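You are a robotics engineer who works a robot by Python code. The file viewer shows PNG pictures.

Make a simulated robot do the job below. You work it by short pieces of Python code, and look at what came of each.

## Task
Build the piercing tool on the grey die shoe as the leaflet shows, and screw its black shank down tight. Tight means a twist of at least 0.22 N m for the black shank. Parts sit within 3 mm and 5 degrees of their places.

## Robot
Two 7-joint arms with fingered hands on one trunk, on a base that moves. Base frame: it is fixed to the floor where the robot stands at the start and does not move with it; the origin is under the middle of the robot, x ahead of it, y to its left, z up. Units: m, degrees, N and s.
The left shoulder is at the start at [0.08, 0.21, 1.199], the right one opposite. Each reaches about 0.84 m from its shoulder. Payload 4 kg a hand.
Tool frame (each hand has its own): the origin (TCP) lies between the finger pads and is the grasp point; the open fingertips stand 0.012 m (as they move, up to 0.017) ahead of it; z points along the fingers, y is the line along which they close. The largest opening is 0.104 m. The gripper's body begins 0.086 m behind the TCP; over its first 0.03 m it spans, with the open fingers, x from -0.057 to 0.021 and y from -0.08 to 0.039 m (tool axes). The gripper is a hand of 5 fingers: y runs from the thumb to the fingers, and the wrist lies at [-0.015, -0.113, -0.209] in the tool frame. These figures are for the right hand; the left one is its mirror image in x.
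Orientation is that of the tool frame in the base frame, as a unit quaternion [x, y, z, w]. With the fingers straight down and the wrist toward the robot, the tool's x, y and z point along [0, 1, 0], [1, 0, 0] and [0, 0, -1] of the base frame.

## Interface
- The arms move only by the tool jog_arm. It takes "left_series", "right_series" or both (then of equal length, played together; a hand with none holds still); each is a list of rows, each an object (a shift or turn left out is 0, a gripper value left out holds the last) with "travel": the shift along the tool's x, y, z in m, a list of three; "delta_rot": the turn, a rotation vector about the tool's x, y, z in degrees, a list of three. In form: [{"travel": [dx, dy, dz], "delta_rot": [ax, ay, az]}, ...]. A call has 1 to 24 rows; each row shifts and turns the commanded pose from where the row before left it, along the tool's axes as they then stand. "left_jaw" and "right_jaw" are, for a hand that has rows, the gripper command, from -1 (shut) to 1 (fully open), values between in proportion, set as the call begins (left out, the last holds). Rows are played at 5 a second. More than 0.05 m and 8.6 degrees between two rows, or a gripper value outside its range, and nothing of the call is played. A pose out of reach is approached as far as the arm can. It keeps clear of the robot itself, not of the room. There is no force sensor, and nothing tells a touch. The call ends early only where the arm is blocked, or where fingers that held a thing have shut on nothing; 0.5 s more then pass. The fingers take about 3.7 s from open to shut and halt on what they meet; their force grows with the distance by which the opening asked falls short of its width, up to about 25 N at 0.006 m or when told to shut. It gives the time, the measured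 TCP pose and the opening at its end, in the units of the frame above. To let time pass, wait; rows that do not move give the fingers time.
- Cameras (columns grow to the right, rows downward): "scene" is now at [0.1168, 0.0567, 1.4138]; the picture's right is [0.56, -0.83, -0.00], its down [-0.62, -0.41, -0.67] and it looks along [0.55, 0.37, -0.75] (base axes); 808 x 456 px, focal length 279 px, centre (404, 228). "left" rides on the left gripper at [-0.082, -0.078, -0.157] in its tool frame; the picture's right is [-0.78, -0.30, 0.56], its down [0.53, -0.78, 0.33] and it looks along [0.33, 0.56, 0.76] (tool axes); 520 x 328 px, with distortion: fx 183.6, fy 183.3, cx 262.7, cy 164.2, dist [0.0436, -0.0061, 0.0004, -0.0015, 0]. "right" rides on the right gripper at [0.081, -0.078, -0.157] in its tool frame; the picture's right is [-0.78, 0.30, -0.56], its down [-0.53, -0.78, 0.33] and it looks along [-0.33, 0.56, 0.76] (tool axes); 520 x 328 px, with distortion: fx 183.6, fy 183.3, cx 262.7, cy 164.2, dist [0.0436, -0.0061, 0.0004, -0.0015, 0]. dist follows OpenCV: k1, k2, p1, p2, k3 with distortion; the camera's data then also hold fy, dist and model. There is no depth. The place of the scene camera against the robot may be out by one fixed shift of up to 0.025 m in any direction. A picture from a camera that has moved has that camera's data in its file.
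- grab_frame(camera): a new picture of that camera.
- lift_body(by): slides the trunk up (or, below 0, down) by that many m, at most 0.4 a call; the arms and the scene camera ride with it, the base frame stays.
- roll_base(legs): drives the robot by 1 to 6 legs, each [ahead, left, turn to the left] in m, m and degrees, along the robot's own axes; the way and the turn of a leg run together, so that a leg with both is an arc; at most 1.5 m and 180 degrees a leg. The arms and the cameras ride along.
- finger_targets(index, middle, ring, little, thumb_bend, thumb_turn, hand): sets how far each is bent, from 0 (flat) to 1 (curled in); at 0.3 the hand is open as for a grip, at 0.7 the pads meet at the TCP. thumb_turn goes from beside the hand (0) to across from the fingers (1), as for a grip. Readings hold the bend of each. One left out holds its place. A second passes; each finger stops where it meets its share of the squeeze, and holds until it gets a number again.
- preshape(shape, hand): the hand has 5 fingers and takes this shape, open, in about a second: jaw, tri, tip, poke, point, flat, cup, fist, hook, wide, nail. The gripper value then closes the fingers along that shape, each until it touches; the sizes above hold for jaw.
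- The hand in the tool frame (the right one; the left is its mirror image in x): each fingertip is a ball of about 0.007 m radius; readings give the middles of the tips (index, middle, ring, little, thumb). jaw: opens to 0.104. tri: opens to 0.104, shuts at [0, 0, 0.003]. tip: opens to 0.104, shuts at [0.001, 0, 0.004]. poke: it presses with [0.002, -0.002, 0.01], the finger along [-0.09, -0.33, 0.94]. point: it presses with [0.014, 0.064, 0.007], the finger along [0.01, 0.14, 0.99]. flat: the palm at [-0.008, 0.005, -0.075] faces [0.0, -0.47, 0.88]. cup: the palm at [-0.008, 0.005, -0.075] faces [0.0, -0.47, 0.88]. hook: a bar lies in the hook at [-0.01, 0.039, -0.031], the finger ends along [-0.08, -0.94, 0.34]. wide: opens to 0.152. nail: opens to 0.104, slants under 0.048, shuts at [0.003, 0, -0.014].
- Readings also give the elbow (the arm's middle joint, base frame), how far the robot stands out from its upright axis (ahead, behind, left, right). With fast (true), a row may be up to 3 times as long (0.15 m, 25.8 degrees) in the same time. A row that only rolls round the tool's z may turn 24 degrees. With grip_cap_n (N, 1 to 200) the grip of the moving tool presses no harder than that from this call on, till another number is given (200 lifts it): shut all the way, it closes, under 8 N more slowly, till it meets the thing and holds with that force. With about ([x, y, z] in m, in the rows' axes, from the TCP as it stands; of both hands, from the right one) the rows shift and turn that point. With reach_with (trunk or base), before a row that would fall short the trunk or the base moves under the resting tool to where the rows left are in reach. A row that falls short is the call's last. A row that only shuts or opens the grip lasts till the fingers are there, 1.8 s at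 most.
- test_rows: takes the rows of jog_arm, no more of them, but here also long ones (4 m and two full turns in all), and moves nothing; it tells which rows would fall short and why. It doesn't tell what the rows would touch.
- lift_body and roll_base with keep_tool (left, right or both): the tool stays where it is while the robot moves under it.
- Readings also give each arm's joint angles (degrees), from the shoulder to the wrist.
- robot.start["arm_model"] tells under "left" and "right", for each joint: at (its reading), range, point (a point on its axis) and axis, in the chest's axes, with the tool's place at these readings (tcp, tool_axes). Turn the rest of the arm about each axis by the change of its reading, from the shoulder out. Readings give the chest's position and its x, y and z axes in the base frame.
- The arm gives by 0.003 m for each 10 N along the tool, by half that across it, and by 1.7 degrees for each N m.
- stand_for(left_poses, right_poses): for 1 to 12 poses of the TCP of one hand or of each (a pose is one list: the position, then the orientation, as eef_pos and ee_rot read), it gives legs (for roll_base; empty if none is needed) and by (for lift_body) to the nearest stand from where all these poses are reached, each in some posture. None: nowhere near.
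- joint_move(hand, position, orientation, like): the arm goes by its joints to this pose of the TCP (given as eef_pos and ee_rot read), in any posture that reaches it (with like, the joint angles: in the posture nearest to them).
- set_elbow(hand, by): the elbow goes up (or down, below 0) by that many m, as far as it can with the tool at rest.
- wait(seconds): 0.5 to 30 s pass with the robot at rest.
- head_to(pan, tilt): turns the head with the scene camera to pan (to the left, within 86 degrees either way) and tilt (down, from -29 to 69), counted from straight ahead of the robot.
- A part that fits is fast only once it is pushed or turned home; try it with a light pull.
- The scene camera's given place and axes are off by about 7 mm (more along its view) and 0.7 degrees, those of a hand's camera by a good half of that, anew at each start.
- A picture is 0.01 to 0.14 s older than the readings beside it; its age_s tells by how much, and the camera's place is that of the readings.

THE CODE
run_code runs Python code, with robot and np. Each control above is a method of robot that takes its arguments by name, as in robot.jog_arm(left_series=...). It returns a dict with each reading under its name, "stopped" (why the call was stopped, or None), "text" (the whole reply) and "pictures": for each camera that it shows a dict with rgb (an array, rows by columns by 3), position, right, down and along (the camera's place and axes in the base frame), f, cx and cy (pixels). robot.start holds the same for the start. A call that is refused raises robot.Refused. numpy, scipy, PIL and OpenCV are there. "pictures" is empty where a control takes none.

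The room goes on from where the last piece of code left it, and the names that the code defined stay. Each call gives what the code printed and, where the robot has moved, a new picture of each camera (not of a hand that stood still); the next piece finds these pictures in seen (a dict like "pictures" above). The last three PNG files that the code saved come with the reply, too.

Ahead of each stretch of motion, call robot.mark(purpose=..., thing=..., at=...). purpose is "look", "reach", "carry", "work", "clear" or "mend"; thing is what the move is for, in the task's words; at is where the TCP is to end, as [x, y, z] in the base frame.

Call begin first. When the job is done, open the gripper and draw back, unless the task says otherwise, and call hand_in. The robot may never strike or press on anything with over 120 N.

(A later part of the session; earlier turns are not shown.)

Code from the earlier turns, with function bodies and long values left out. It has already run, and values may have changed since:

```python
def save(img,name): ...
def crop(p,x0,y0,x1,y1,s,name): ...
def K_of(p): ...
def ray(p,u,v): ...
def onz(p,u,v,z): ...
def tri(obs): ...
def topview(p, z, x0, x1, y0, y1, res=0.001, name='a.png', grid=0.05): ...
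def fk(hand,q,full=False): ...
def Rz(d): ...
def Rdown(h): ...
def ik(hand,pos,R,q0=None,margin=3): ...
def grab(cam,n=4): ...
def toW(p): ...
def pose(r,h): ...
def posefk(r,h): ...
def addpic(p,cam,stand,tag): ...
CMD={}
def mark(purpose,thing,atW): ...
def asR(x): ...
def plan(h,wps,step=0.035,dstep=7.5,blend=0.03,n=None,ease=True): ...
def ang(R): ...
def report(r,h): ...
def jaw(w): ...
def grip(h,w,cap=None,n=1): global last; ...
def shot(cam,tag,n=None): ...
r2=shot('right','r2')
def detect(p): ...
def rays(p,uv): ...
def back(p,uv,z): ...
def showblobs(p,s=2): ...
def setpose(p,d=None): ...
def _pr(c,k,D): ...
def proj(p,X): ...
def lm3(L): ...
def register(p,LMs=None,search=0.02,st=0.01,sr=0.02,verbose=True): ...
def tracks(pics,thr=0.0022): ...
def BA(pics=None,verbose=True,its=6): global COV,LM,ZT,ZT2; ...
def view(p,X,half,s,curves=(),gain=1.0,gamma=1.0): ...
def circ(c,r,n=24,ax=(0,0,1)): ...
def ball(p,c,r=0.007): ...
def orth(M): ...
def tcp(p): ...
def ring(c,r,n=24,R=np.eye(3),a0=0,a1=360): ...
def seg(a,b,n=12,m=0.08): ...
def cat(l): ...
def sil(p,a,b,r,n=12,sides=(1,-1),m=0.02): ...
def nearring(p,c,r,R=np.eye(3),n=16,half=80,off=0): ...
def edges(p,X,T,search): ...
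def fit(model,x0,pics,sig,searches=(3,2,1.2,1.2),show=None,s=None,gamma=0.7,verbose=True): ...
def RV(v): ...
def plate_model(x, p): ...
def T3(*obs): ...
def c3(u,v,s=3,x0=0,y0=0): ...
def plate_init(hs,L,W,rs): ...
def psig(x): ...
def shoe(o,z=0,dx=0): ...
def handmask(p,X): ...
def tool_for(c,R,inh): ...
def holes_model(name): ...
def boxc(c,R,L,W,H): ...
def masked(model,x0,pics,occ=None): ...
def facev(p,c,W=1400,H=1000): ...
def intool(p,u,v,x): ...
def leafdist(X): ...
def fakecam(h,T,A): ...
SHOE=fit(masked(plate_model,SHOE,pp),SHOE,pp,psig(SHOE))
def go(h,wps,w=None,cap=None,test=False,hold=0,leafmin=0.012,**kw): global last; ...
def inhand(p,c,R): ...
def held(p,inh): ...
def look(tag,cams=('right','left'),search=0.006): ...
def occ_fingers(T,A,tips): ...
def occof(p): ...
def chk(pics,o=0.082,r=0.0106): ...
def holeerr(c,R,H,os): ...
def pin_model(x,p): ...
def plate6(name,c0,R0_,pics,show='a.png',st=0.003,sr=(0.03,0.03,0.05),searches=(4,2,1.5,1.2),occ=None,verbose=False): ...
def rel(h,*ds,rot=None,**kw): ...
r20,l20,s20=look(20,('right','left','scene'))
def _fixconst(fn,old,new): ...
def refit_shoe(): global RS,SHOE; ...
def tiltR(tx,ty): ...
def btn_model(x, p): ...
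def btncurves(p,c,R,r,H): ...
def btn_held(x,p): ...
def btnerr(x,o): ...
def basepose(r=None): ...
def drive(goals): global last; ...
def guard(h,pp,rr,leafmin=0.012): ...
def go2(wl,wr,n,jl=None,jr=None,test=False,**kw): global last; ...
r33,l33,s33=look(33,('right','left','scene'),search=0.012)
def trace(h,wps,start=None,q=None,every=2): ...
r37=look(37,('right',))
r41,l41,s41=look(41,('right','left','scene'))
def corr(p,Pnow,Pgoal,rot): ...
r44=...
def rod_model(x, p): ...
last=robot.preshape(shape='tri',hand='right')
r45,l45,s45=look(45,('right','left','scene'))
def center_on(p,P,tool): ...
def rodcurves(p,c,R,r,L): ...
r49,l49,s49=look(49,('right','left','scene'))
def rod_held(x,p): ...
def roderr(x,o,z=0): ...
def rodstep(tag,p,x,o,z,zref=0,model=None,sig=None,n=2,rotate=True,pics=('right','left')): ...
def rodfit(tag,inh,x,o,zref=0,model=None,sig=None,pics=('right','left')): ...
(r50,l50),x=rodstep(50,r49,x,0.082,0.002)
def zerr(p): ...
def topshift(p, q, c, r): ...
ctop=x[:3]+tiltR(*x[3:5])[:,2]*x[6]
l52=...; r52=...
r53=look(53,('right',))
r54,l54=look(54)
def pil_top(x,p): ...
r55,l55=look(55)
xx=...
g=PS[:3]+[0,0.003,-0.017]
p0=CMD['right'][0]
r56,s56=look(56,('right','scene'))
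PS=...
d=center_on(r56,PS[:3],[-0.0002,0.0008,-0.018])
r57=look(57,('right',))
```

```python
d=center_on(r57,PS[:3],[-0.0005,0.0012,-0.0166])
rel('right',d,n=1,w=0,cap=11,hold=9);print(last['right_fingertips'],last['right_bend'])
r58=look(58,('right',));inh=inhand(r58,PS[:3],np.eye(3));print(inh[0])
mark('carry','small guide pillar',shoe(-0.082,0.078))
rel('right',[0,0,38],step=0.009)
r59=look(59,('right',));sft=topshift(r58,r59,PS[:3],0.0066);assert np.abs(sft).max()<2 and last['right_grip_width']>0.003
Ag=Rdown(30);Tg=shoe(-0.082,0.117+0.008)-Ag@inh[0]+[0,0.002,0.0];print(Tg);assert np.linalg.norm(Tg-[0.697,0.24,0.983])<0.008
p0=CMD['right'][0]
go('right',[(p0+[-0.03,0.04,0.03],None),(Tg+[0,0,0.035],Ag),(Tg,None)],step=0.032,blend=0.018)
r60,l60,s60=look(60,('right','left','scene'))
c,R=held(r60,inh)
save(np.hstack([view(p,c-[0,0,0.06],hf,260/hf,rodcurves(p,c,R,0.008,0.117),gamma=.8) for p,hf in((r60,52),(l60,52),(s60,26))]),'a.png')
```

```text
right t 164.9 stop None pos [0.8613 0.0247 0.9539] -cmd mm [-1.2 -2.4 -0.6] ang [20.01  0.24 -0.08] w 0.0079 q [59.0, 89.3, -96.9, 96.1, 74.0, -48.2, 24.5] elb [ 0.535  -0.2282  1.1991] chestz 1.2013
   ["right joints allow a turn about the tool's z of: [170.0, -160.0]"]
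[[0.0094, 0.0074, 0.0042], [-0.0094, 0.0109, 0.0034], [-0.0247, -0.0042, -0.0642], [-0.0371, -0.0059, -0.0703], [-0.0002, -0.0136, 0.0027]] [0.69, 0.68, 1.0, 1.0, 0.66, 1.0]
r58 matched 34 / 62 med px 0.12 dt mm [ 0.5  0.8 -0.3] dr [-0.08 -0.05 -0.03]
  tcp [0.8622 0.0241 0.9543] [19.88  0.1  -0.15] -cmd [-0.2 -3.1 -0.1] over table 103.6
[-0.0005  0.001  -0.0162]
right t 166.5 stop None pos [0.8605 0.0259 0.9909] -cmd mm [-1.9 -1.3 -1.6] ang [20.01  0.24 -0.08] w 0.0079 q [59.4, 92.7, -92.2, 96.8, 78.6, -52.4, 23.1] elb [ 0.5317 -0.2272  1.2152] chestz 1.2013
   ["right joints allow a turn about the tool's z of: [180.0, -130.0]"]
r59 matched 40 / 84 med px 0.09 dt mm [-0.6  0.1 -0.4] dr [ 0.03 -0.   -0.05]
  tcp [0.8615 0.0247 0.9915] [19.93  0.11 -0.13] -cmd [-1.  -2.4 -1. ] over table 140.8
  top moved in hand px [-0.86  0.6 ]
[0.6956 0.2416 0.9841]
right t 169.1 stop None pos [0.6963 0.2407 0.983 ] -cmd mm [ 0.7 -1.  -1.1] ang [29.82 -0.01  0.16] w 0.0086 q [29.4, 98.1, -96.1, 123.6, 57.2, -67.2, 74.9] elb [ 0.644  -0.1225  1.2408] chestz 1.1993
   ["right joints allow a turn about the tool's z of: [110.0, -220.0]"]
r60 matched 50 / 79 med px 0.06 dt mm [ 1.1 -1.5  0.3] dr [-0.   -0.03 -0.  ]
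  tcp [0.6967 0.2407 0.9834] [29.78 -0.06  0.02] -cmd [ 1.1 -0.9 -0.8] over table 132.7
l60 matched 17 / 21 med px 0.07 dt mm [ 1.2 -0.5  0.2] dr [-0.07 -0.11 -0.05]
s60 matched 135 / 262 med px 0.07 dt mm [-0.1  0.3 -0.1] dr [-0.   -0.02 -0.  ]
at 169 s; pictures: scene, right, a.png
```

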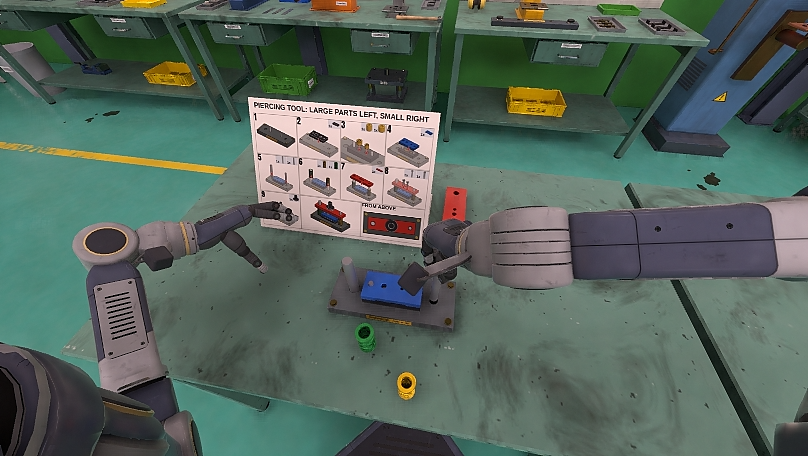

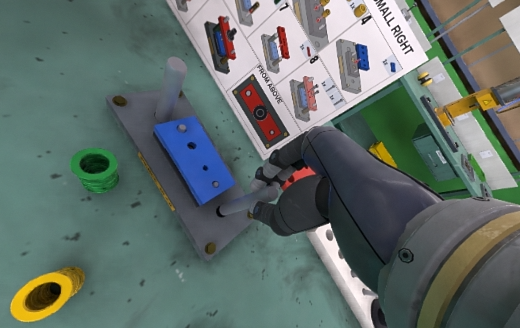

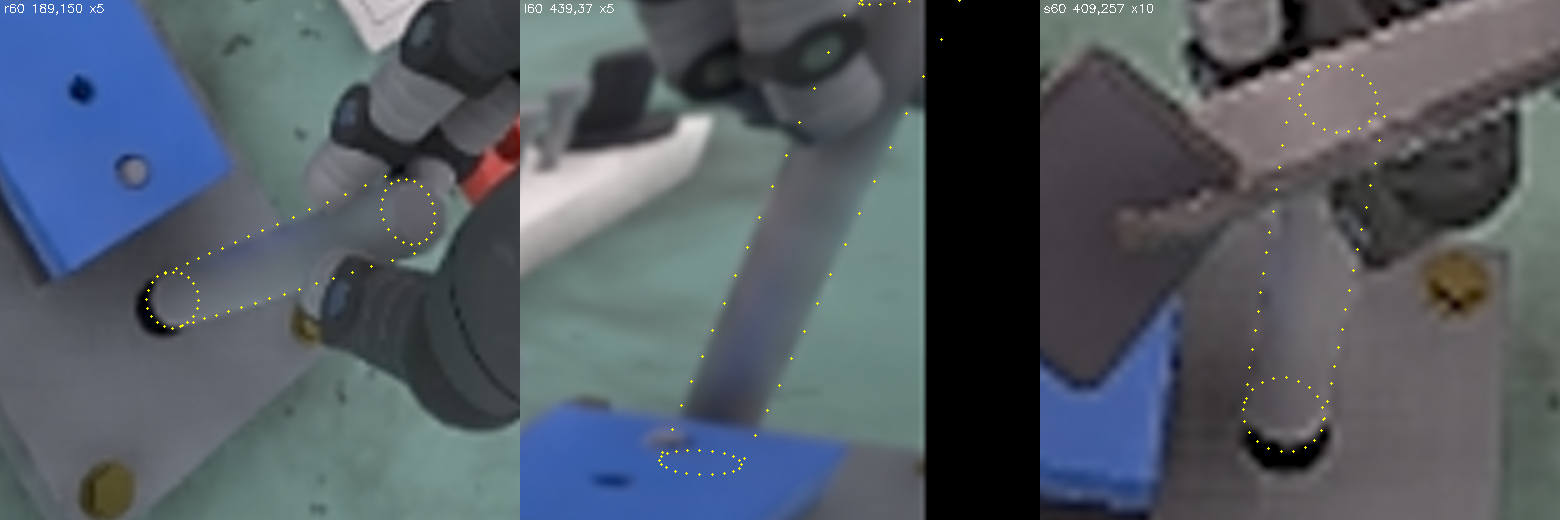

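```python
def rod_held2(x,p):
    R=tiltR(x[3],x[4]);b=x[:3];c=b+R[:,2]*x[6]
    if p['cam']=='left': return sil(p,b+R[:,2]*0.022,c-R[:,2]*0.035,x[5],20)
    l=[sil(p,b+R[:,2]*0.003,c-R[:,2]*0.05,x[5],20 if p['cam']=='right' else 8),nearring(p,b+R[:,2]*0.0015,x[5],R,10,70)]
    if p['cam']=='right': l.append(ring(c,x[7],20,R))
    return cat(l)
x=fit(rod_held2,np.r_[c-[0,0,0.117],0,0,0.008,0.117,0.0066],[r60,l60,s60],[.002,.002,.001,.02,.02,.0003,.001,.0004],searches=(2,1.5,1.2),show='a.png');roderr(x,-0.082)
chk([r41,r44,r33,s45],-0.082,0.0086)
```

```text
x [697.52 240.   883.9    3.52  10.     7.78 115.74   7.75] 
 sd [0.18 0.13 0.53 2.6  3.41 0.04 0.83 0.15] med px [0.19, 0.08, 0.23]
  bottom [0.81 0.34 8.56] tilt [0.2  0.57]
  chk r41 [-0.18 -0.25] 8.73
  chk r44 [-0.23 -0.13] 8.6
  chk r33 [ 0.34 -0.42] 8.66
  chk s45 [0.4  0.01] 8.4
at 169 s; pictures: a.png
```

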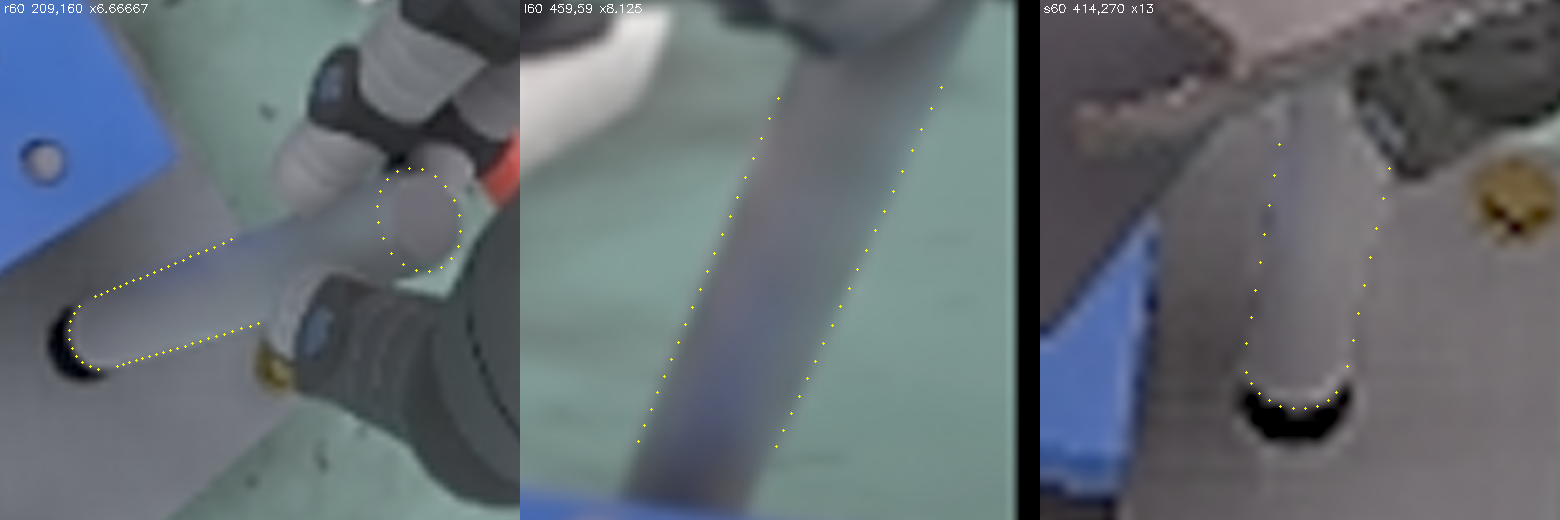

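```python
(r61,l61,s61),x=rodstep(61,r60,x,-0.082,0.002,model=rod_held2,pics=('right','left','scene'))
e=(shoe(-0.082)-x[:3])*1000;ctop=x[:3]+tiltR(*x[3:5])[:,2]*x[6];assert np.abs(e[:2]).max()<1.2
rel('right',[e[0]*.8,e[1]*.8,-1.5],[0,0,-10.5],step=0.003,ease=False)
r62=look(62,('right',));sft=topshift(r61,r62,ctop,0.0075)
if zerr(r62)-zerr(r61)<1.3 and np.abs(sft).max()<1.2:
    rel('right',[0,0,-16],step=0.004,ease=False)
    r63,l63=look(63)
    print('depth',(tcp(r61)[0][2]-tcp(r63)[0][2])*1000+e[2])
    def pil_top2(x,p):
        R=tiltR(x[3],x[4]);c=x[:3];l=[sil(p,c-R[:,2]*0.04,c-R[:,2]*(c[2]-SHOE[2]-(0.03 if p['cam']=='left' else 0.003)),x[5],16)]
        if p['cam']=='right': l.append(nearring(p,c,x[5]-0.0008,R,10,60,180))
        return cat(l)
    xx=fit(pil_top2,np.r_[shoe(-0.082,0.0955),0,0,0.008],(r63,l63),[.001,.001,.001,.02,.02,.0003],searches=(2,1.5,1.2),verbose=False,show='a.png');print((xx[:3]-shoe(-0.082))*1000,np.degrees(xx[3:5]))
```

```text
move [-1.8018  0.0066 -6.5735] [-0.202  -0.5731  0.    ]
right t 169.9 stop None pos [0.6948 0.2408 0.977 ] -cmd mm [ 1.  -0.8 -0.6] ang [29.82  0.03 -0.32] w 0.0086 q [29.2, 97.1, -97.4, 124.2, 54.9, -67.3, 76.2] elb [ 0.6471 -0.1219  1.2385] chestz 1.1993
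   ["right joints allow a turn about the tool's z of: [110.0, -220.0]"]
r61 matched 49 / 74 med px 0.06 dt mm [-0.3 -0.6  0.8] dr [-0.02 -0.01 -0.08]
  tcp [0.6948 0.2405 0.977 ] [29.76  0.03 -0.41] -cmd [ 1.  -1.1 -0.5] over table 126.4
l61 matched 17 / 20 med px 0.1 dt mm [ 1.8 -0.6 -0. ] dr [ 0.03 -0.05 -0.01]
s61 matched 131 / 257 med px 0.07 dt mm [-0.1  0.1 -0.1] dr [ 0.01 -0.02 -0.  ]
 x [696.2  240.3  878.46   9.49   4.03   7.79 114.72   7.81] 
 sd [0.17 0.13 0.54 2.5  3.18 0.04 0.82 0.15] med px [0.21, 0.11, 0.2]
  bottom [-0.51  0.64  3.11] tilt [0.54 0.23]
right t 171.2 stop None pos [0.695  0.2389 0.9664] -cmd mm [ 0.7 -2.2  0.8] ang [29.82  0.1  -0.24] w 0.0087 q [29.2, 96.6, -99.6, 124.1, 52.8, -66.1, 77.2] elb [ 0.646  -0.122   1.2386] chestz 1.1981
   ["right joints allow a turn about the tool's z of: [110.0, -220.0]"]
r62 matched 45 / 67 med px 0.06 dt mm [ 0.  -1.  -0.5] dr [ 0.03 -0.01 -0.12]
  tcp [0.6951 0.2393 0.9661] [29.78  0.03 -0.37] -cmd [ 0.9 -1.8  0.6] over table 115.4
  top moved in hand px [ 1.12 -0.81]
right t 172.4 stop None pos [0.693  0.2414 0.9527] -cmd mm [-1.2  0.2  3.1] ang [29.82  0.14 -0.72] w 0.0089 q [28.8, 94.2, -102.1, 123.9, 48.9, -65.7, 78.3] elb [ 0.6489 -0.1207  1.2218] chestz 1.1971
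   ["right joints allow a turn about the tool's z of: [100.0, -40.0]"]
r63 matched 43 / 71 med px 0.07 dt mm [0.3 0.1 0.6] dr [ 0.04 -0.04  0.02]
  tcp [0.6942 0.2401 0.9524] [29.84  0.12 -0.61] -cmd [-0.  -1.   2.8] over table 101.7
l63 matched 16 / 19 med px 0.06 dt mm [ 0.6 -1.3 -0.2] dr [-0.05 -0.02 -0.13]
depth 21.52382599909397
[-0.4477 -0.8046 94.9675] [ 0.1619 -0.2543]
at 172 s; pictures: scene, right, a.png
```

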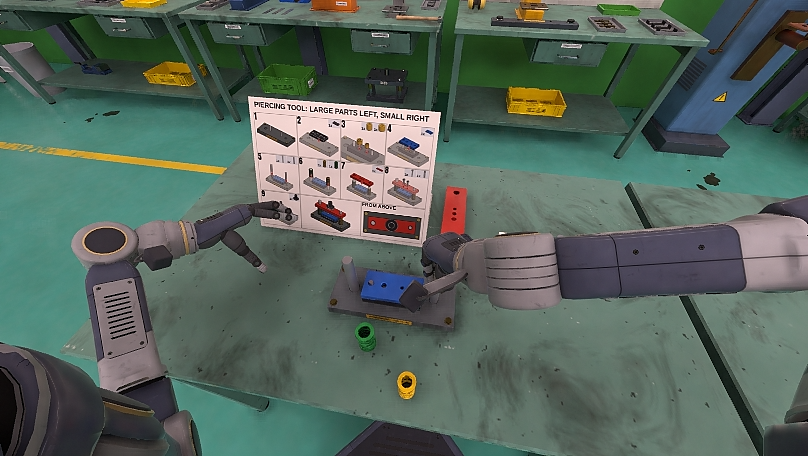

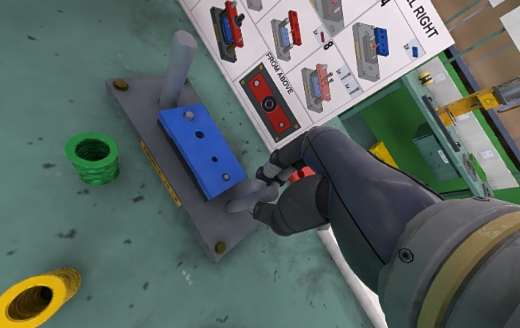

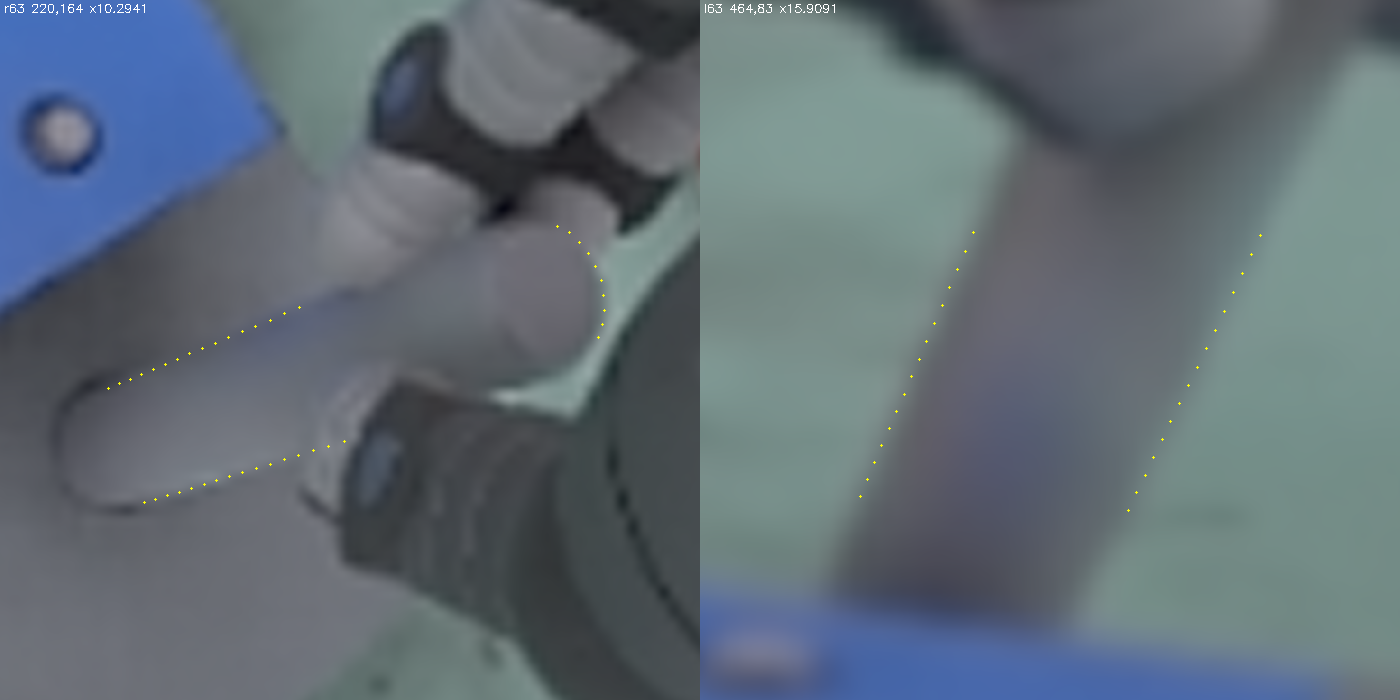

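```python
mark('clear','small guide pillar',CMD['right'][0]+[0,0,0.06])
rel('right',[0.3,0.3,2.8],w=0.032,n=1,hold=6)
gt=T3((r60,93,164),(s45,365.5,331.5),(r37,272,22));yt=T3((r60,42,296),(s45,407,381),(r37,233,25))
def spr_top(x,p):
    R=tiltR(x[3],x[4]);return cat([ring(x[:3],x[6],24,R),nearring(p,x[:3],x[5],R,20,100,180)])
SG=fit(spr_top,np.r_[gt,0,0,0.017,0.011],[r60,r49,r33,r37,s45],[.002,.002,.002,0,0,.002,.002],searches=(3,2,1.2),show='a.png')
SY=fit(spr_top,np.r_[yt,0,0,0.014,0.009],[r60,r63,r44,r37,s45],[.002,.002,.002,0,0,.002,.002],searches=(3,2,1.2),show='b.png')
```

```text
right t 174.1 stop None pos [0.6933 0.2409 0.9522] -cmd mm [-1.2 -0.5 -0.2] ang [29.82 -0.05 -0.41] w 0.0328 q [28.8, 94.3, -102.1, 123.8, 49.2, -65.8, 78.2] elb [ 0.6489 -0.1207  1.2218] chestz 1.198
   ["right joints allow a turn about the tool's z of: [110.0, -40.0]"]
[0.6014 0.3536 0.9088] [1.5 2.5 1.6]
[0.5364 0.2702 0.9093] [1.1 1.8 1.1]
 x [602.02 355.1  910.27   0.     0.    16.43  10.57] 
 sd [0.04 0.05 0.15 0.   0.   0.06 0.04] med px [0.26, 0.24, 0.28, 0.37, 0.17]
 x [536.56 270.95 910.22   0.     0.    14.57   8.46] 
 sd [0.03 0.03 0.08 0.   0.   0.04 0.02] med px [0.12, 0.1, 0.15, 0.11, 0.15]
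at 174 s; pictures: scene, right, a.png, b.png
```

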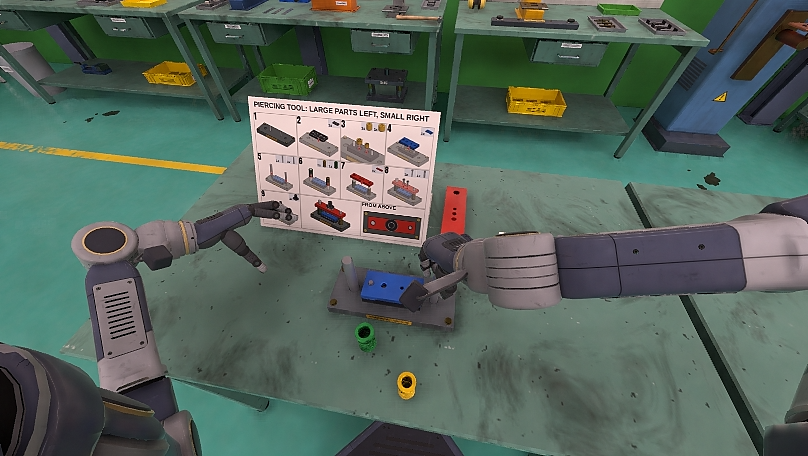

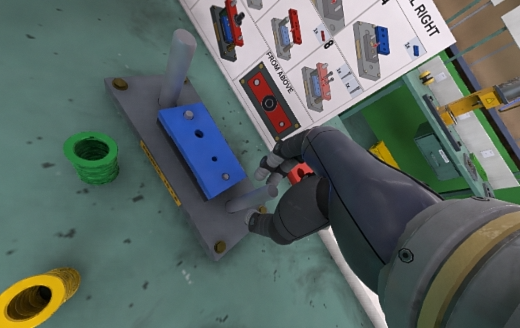

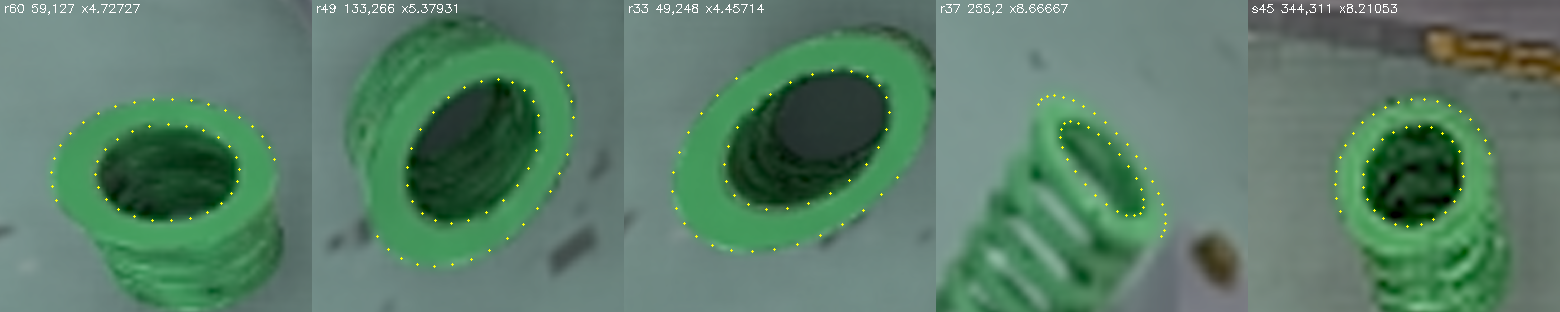

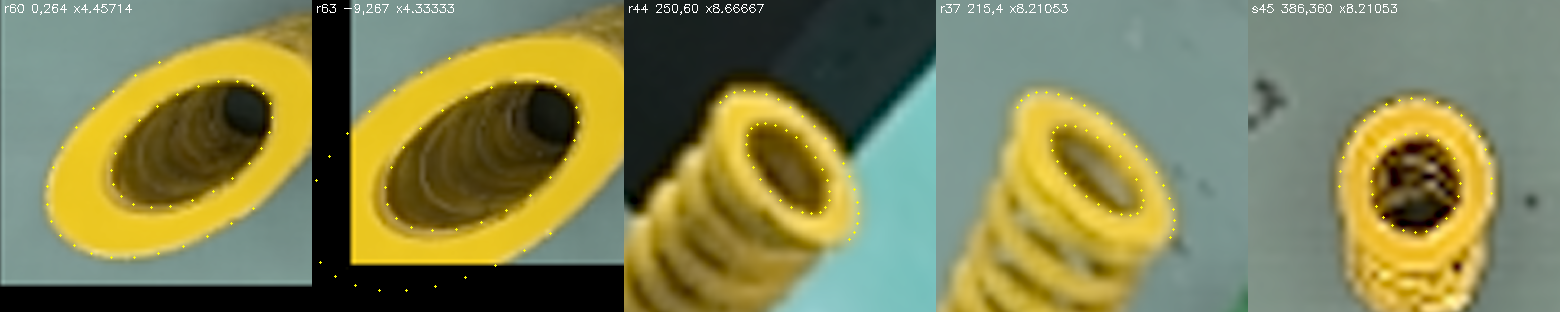

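```python
g=SG[:3]+[-0.001,0.001,-0.006]
mark('reach','green spring',g)
p0=CMD['right'][0]
wps=[(p0+[0,0,0.06],None),(g+[0,0,0.10],Rdown(48)),(g+[0,0,0.03],None)]
go('right',wps+[(g,None)],test=True)
go('right',wps,step=0.033,blend=0.018,w=0.046)
r64=look(64,('right',))
d=center_on(r64,SG[:3],[-0.0003,0.0003,-0.006]);print(d);assert np.abs(d[:2]).max()<4
rel('right',[d[0],d[1],-10],[0,0,d[2]+10],step=0.012)
r65=look(65,('right',));print(inhand(r65,SG[:3],np.eye(3))[0])
save(view(r65,(245,200),(60,45),8,[spr_top(SG,r65)[0]]),'a.png')
```

```text
10 rows: every row is in reach
right fingertips at the last pose, as now bent (base frame): [[0.442, 0.566, 0.899], [0.458, 0.56, 0.899], [0.461, 0.526, 0.959], [0.472, 0.52, 0.965], [0.432, 0.519, 0.9]]
right t 176.7 stop None pos [0.602  0.3559 0.9329] -cmd mm [ 0.9 -0.2 -1.4] ang [48.02 -0.16 -0.04] w 0.0453 q [1.2, 92.2, -105.1, 119.0, 46.3, -67.5, 83.6] elb [0.6898 0.0168 1.2156] chestz 1.1988
   ["right joints allow a turn about the tool's z of: [110.0, -40.0]"]
r64 matched 44 / 64 med px 0.06 dt mm [-0.  -0.2  0.5] dr [0.   0.13 0.02]
  tcp [0.6024 0.3557 0.9339] [47.89 -0.09 -0.01] -cmd [ 1.3 -0.4 -0.4] over table 83.2
[ -0.7541  -0.6045 -29.6302]
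right t 177.7 stop None pos [0.5997 0.3544 0.9031] -cmd mm [-0.6 -1.1 -1.5] ang [48.02 -0.16 -0.04] w 0.0453 q [0.8, 87.5, -109.5, 117.7, 39.7, -66.6, 85.4] elb [0.6953 0.02   1.1914] chestz 1.1988
   ["right joints allow a turn about the tool's z of: [110.0, -40.0]"]
r65 matched 33 / 49 med px 0.07 dt mm [ 1.2 -0.2  0.9] dr [-0.04  0.07  0.02]
  tcp [0.6007 0.3547 0.9041] [47.9  -0.12 -0.  ] -cmd [ 0.4 -0.8 -0.6] over table 53.4
[-0.0007  0.0012 -0.0062]
at 178 s; pictures: scene, right, a.png
```

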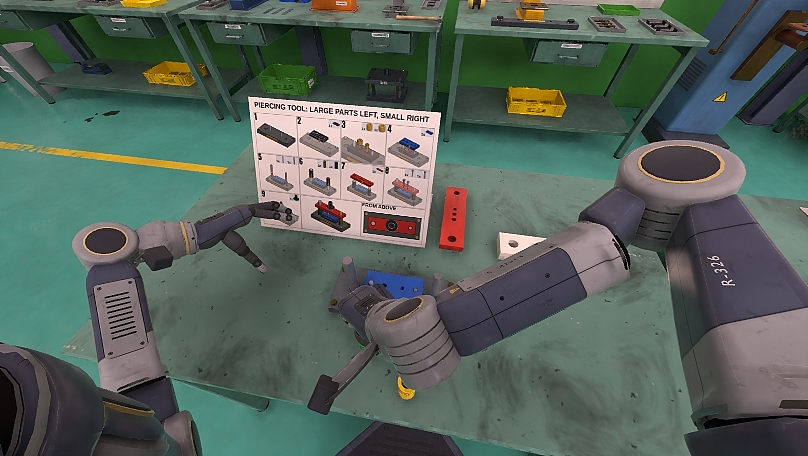

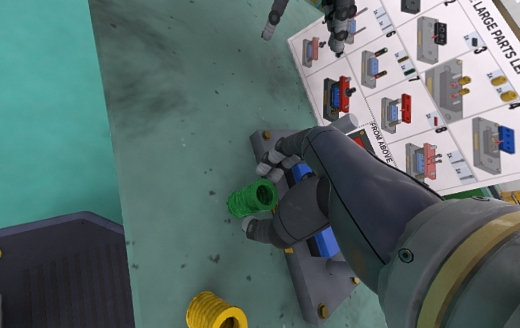

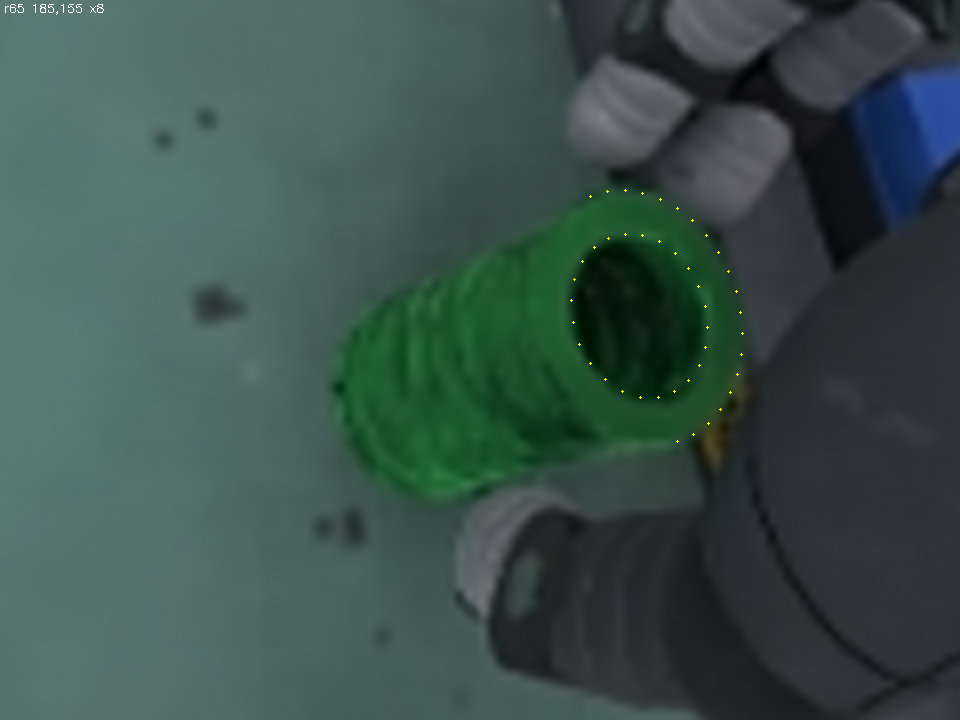

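```python
grip('right',0,cap=10,n=3)
r66=look(66,('right',));inh=inhand(r66,SG[:3],np.eye(3))
mark('carry','green spring',shoe(0.082,0.054))
rel('right',[2,1,22],step=0.009)
r67=look(67,('right',));sft=topshift(r66,r67,SG[:3],0.0105);assert np.abs(sft).max()<2.5
PLt=shoe(0.082,0.1032)+[0.0002,0.0002,0]
Ag=Rdown(45);Tg=PLt+[0,0,0.06+0.009]-Ag@inh[0]+[-0.0005,0.0015,0.0];print(Tg);assert np.linalg.norm(Tg-[0.699,0.404,1.041])<0.008
p0=CMD['right'][0]
go('right',[(p0+[0.025,0.012,0.125],None),(Tg+[-0.02,-0.01,0.02],Ag),(Tg+[0,0,0.01],None),(Tg,None)],step=0.03,blend=0.015)
r68,l68,s68=look(68,('right','left','scene'))
c,R=held(r68,inh)
save(np.hstack([view(p,c-[0,0,0.05],hf,260/hf,rodcurves(p,c,R,0.0165,0.06),gamma=.8) for p,hf in((r68,52),(l68,65),(s68,40))]),'a.png')
```

```text
right t 179.7 stop None pos [0.5997 0.3542 0.9033] -cmd mm [-0.5 -1.3 -1.3] ang [47.8  -0.16 -0.04] w 0.0261 q [0.8, 87.5, -109.5, 117.8, 39.7, -66.6, 85.4] elb [0.6953 0.02   1.1914] chestz 1.1988
   ["right joints allow a turn about the tool's z of: [110.0, -40.0]"]
  tips [[0.0082, 0.0185, 0.0043], [-0.0091, 0.0191, 0.0039], [-0.0244, -0.007, -0.0629], [-0.0361, -0.0068, -0.0679], [0.0, -0.0223, 0.0024]] [0.61, 0.61, 1.0, 1.0, 0.59, 1.0]
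r66 matched 34 / 49 med px 0.07 dt mm [ 1.2 -0.3  0.9] dr [-0.01  0.08  0.03]
  tcp [0.6009 0.3545 0.9043] [47.87 -0.07 -0.01] -cmd [ 0.6 -1.  -0.3] over table 53.6
right t 181.1 stop None pos [0.6025 0.357  0.925 ] -cmd mm [ 0.2  0.5 -1.6] ang [47.91 -0.16 -0.04] w 0.0261 q [0.9, 91.0, -106.6, 118.5, 44.5, -67.0, 84.3] elb [0.6933 0.0205 1.2101] chestz 1.1993
   ["right joints allow a turn about the tool's z of: [110.0, -40.0]"]
r67 matched 43 / 65 med px 0.06 dt mm [ 0.5 -0.5  0.7] dr [0.06 0.05 0.06]
  tcp [0.6027 0.356  0.926 ] [47.88 -0.1   0.01] -cmd [ 0.4 -0.4 -0.6] over table 75.3
  top moved in hand px [-0.06  0.09]
[0.6979 0.4048 1.0416]
right t 183.2 stop None pos [0.6974 0.4031 1.0403] -cmd mm [-0.5 -1.7 -1.3] ang [44.99  0.1  -0.06] w 0.0261 q [0.9, 102.7, -90.1, 98.4, 70.9, -67.0, 60.2] elb [0.6871 0.0176 1.2641] chestz 1.1987
   ["right joints allow a turn about the tool's z of: [100.0, -140.0]"]
r68 matched 45 / 76 med px 0.06 dt mm [ 0.3 -0.2 -0.4] dr [-0.07  0.01 -0.01]
  tcp [0.6982 0.4033 1.0409] [45.03  0.11 -0.03] -cmd [ 0.4 -1.5 -0.7] over table 190.2
l68 matched 18 / 19 med px 0.06 dt mm [ 0.5 -0.2  0.6] dr [-0.   -0.11 -0.06]
s68 matched 151 / 297 med px 0.07 dt mm [-0.   0.  -0.1] dr [ 0.01 -0.01  0.  ]
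at 183 s; pictures: scene, right, a.png
```

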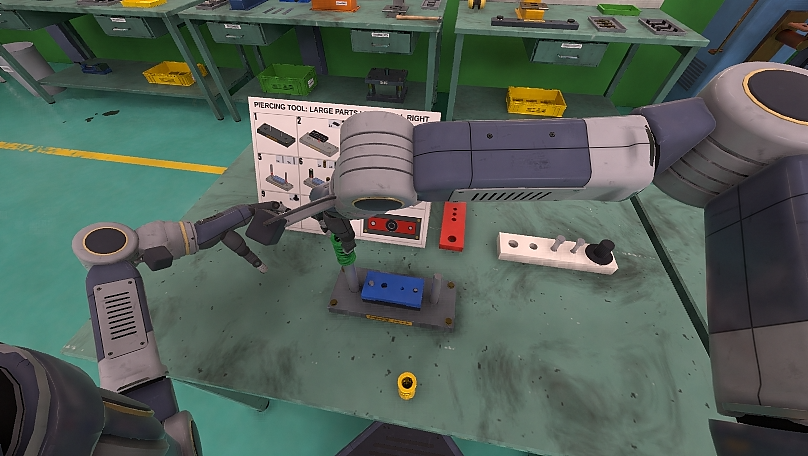

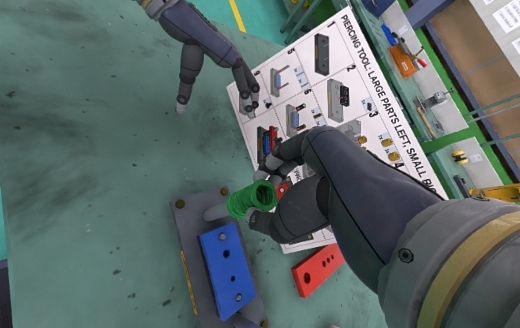

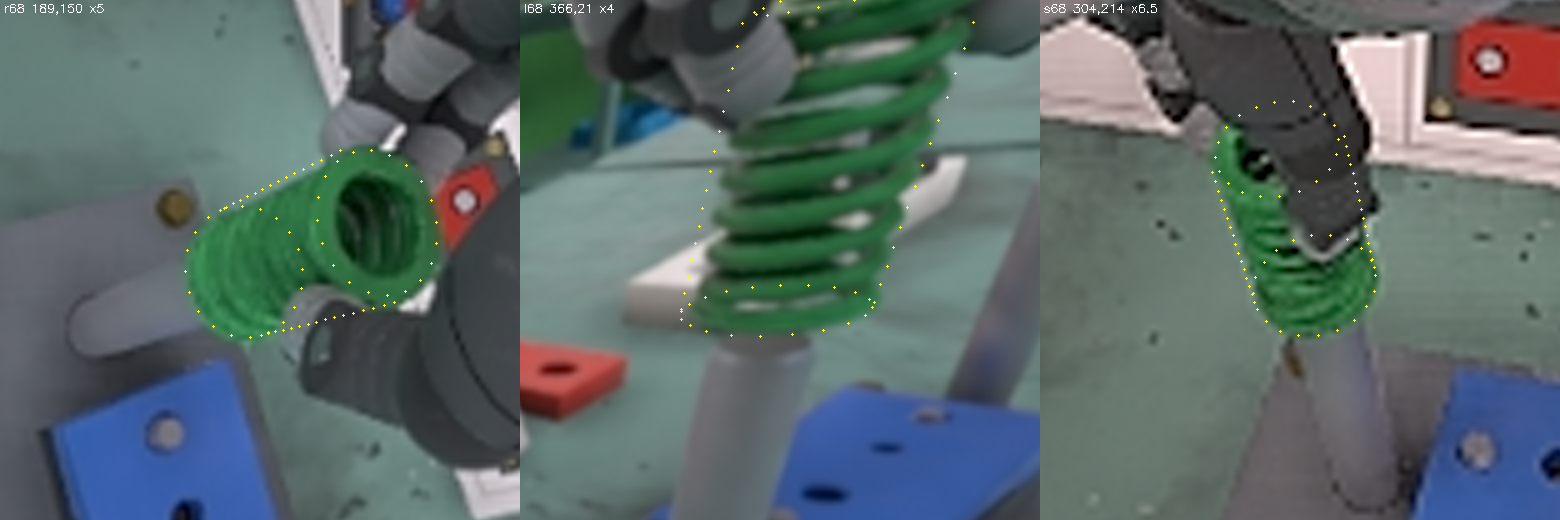

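```python
def spr_held(x,p):
    R=tiltR(x[3],x[4]);b=x[:3];c=b+R[:,2]*x[6]
    if p['cam']=='left': return cat([nearring(p,b,x[5],R,20,80),sil(p,b,b+R[:,2]*0.003,x[5],5,m=0.2)])
    l=[nearring(p,b,x[5],R,20,80)]
    if p['cam']=='right': l+=[ring(c,x[7],24,R)]
    return cat(l)
x=fit(spr_held,np.r_[c-[0,0,0.06],0,0,0.0164,0.0597,0.0105],[r68,l68,s68],[.002,.002,.001,.02,.02,.0003,.0005,.0003],searches=(2,1.5,1.2),show='a.png');roderr(x,0.082,0.1032)
def pil_sil(x,p):
    R=tiltR(x[3],x[4]);c=x[:3];return sil(p,c-R[:,2]*(0.004 if p['cam']=='left' else 0.03),c-R[:,2]*(0.065 if p['cam']=='left' else 0.09),x[5],20)
xx=fit(pil_sil,np.r_[PLt,0,0,0.01],[r68,l68,s68],[.002,.002,0,.02,.02,.0003],searches=(2,1.5,1.2),show='b.png');print((xx[:3]-shoe(0.082))*1000)
```

```text
x [698.72 403.08 987.13  -2.18  13.3   16.07  58.89  10.7 ] 
 sd [ 0.11  0.13  0.15  3.58 13.44  0.08  0.87  0.17] med px [0.25, 0.14, 0.15]
  bottom [-0.61 -0.56  8.59] tilt [-0.13  0.76]
 x [698.85 403.7  978.55  -0.09  -7.09  10.09] 
 sd [0.15 0.24 0.   3.7  3.75 0.04] med px [0.09, 0.15, 0.22]
[ -0.4734   0.0619 103.2   ]
at 183 s; pictures: a.png, b.png
```

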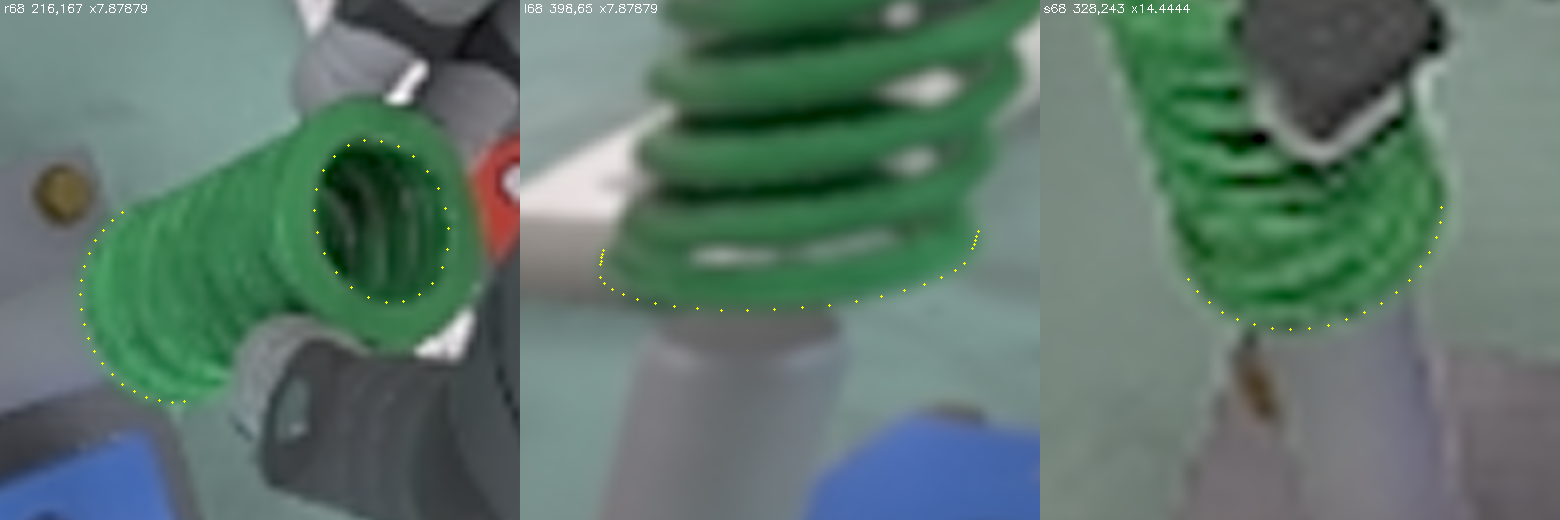

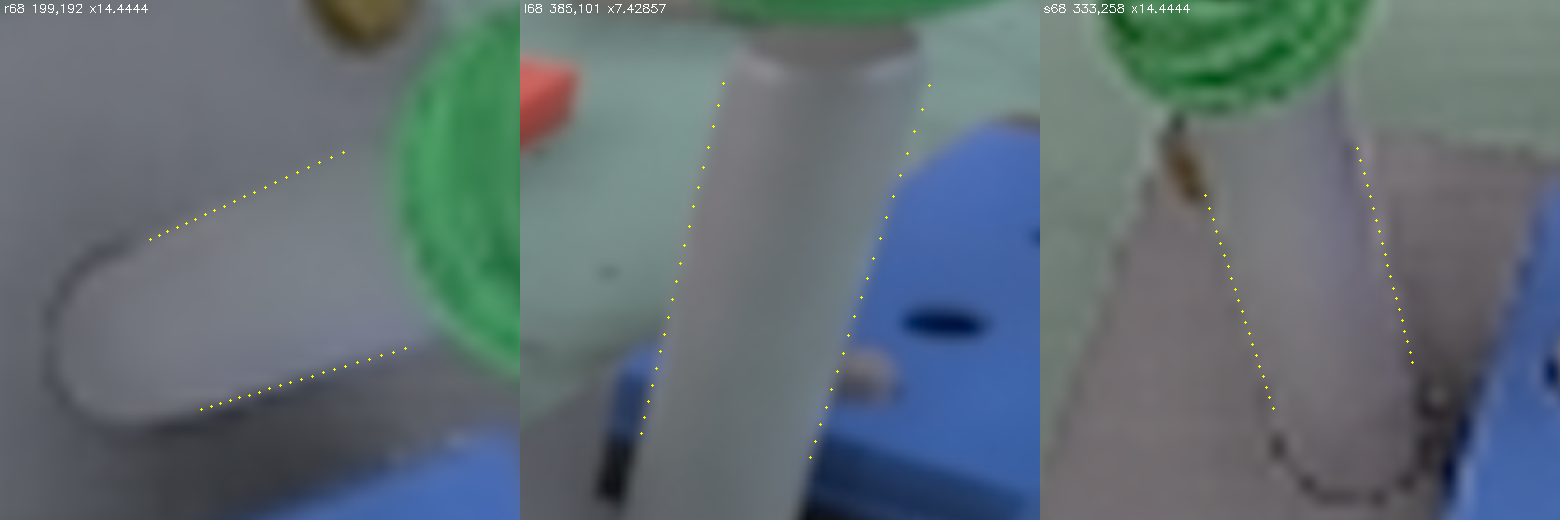

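```python
ctop=x[:3]+tiltR(*x[3:5])[:,2]*x[6]
rel('right',[0.2,0.6,-5],[0,0,-15],step=0.005,ease=False)
r69=look(69,('right',));sft=topshift(r68,r69,ctop,0.0105)
assert zerr(r69)-zerr(r68)<1.5 and np.abs(sft).max()<1.2
e=(shoe(0.082)-held(r69,inh)[0])*1000;print(e)
rel('right',[e[0]*.7,e[1]*.7,-55],step=0.012)
r70,l70=look(70);sft=topshift(r68,r70,ctop,0.0163)
print((shoe(0.082)-held(r70,inh)[0])*1000)
save(np.hstack([view(r70,(255,200),(60,60),6),view(l70,(430,100),(90,90),4)]),'a.png')
```

```text
right t 184.5 stop None pos [0.699  0.4053 1.0206] -cmd mm [ 1.  -0.2 -1. ] ang [44.99  0.1  -0.06] w 0.0261 q [0.6, 100.3, -92.2, 98.8, 67.6, -65.7, 61.6] elb [0.6871 0.0204 1.2518] chestz 1.1986
   ["right joints allow a turn about the tool's z of: [110.0, -140.0]"]
r69 matched 42 / 72 med px 0.06 dt mm [0.8 0.4 0.8] dr [ 0.05 -0.01 -0.04]
  tcp [0.6986 0.4037 1.0211] [44.98  0.19 -0.04] -cmd [ 0.6 -1.7 -0.5] over table 170.4
  top moved in hand px [ 0.05 -0.28]
[  -0.4692   -0.5357 -151.7447]
right t 186.2 stop None pos [0.6983 0.4054 0.9651] -cmd mm [ 0.6  0.4 -1.5] ang [44.99  0.19 -0.12] w 0.0261 q [-0.5, 94.6, -99.2, 98.7, 59.0, -61.1, 66.2] elb [0.6918 0.0229 1.2264] chestz 1.1999
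   ["right joints allow a turn about the tool's z of: [150.0, -150.0]"]
r70 matched 32 / 51 med px 0.07 dt mm [-0.5 -0.3  0.8] dr [-0.   -0.02  0.09]
  tcp [0.6979 0.4055 0.9661] [45.02  0.17 -0.16] -cmd [ 0.2  0.4 -0.4] over table 115.5
l70 matched 17 / 18 med px 0.06 dt mm [ 0.4 -0.1  0.8] dr [-0.01 -0.11 -0.07]
  top moved in hand px [ 0.16 -0.06]
[  0.2801  -2.3218 -96.7666]
at 186 s; pictures: scene, right, a.png
```

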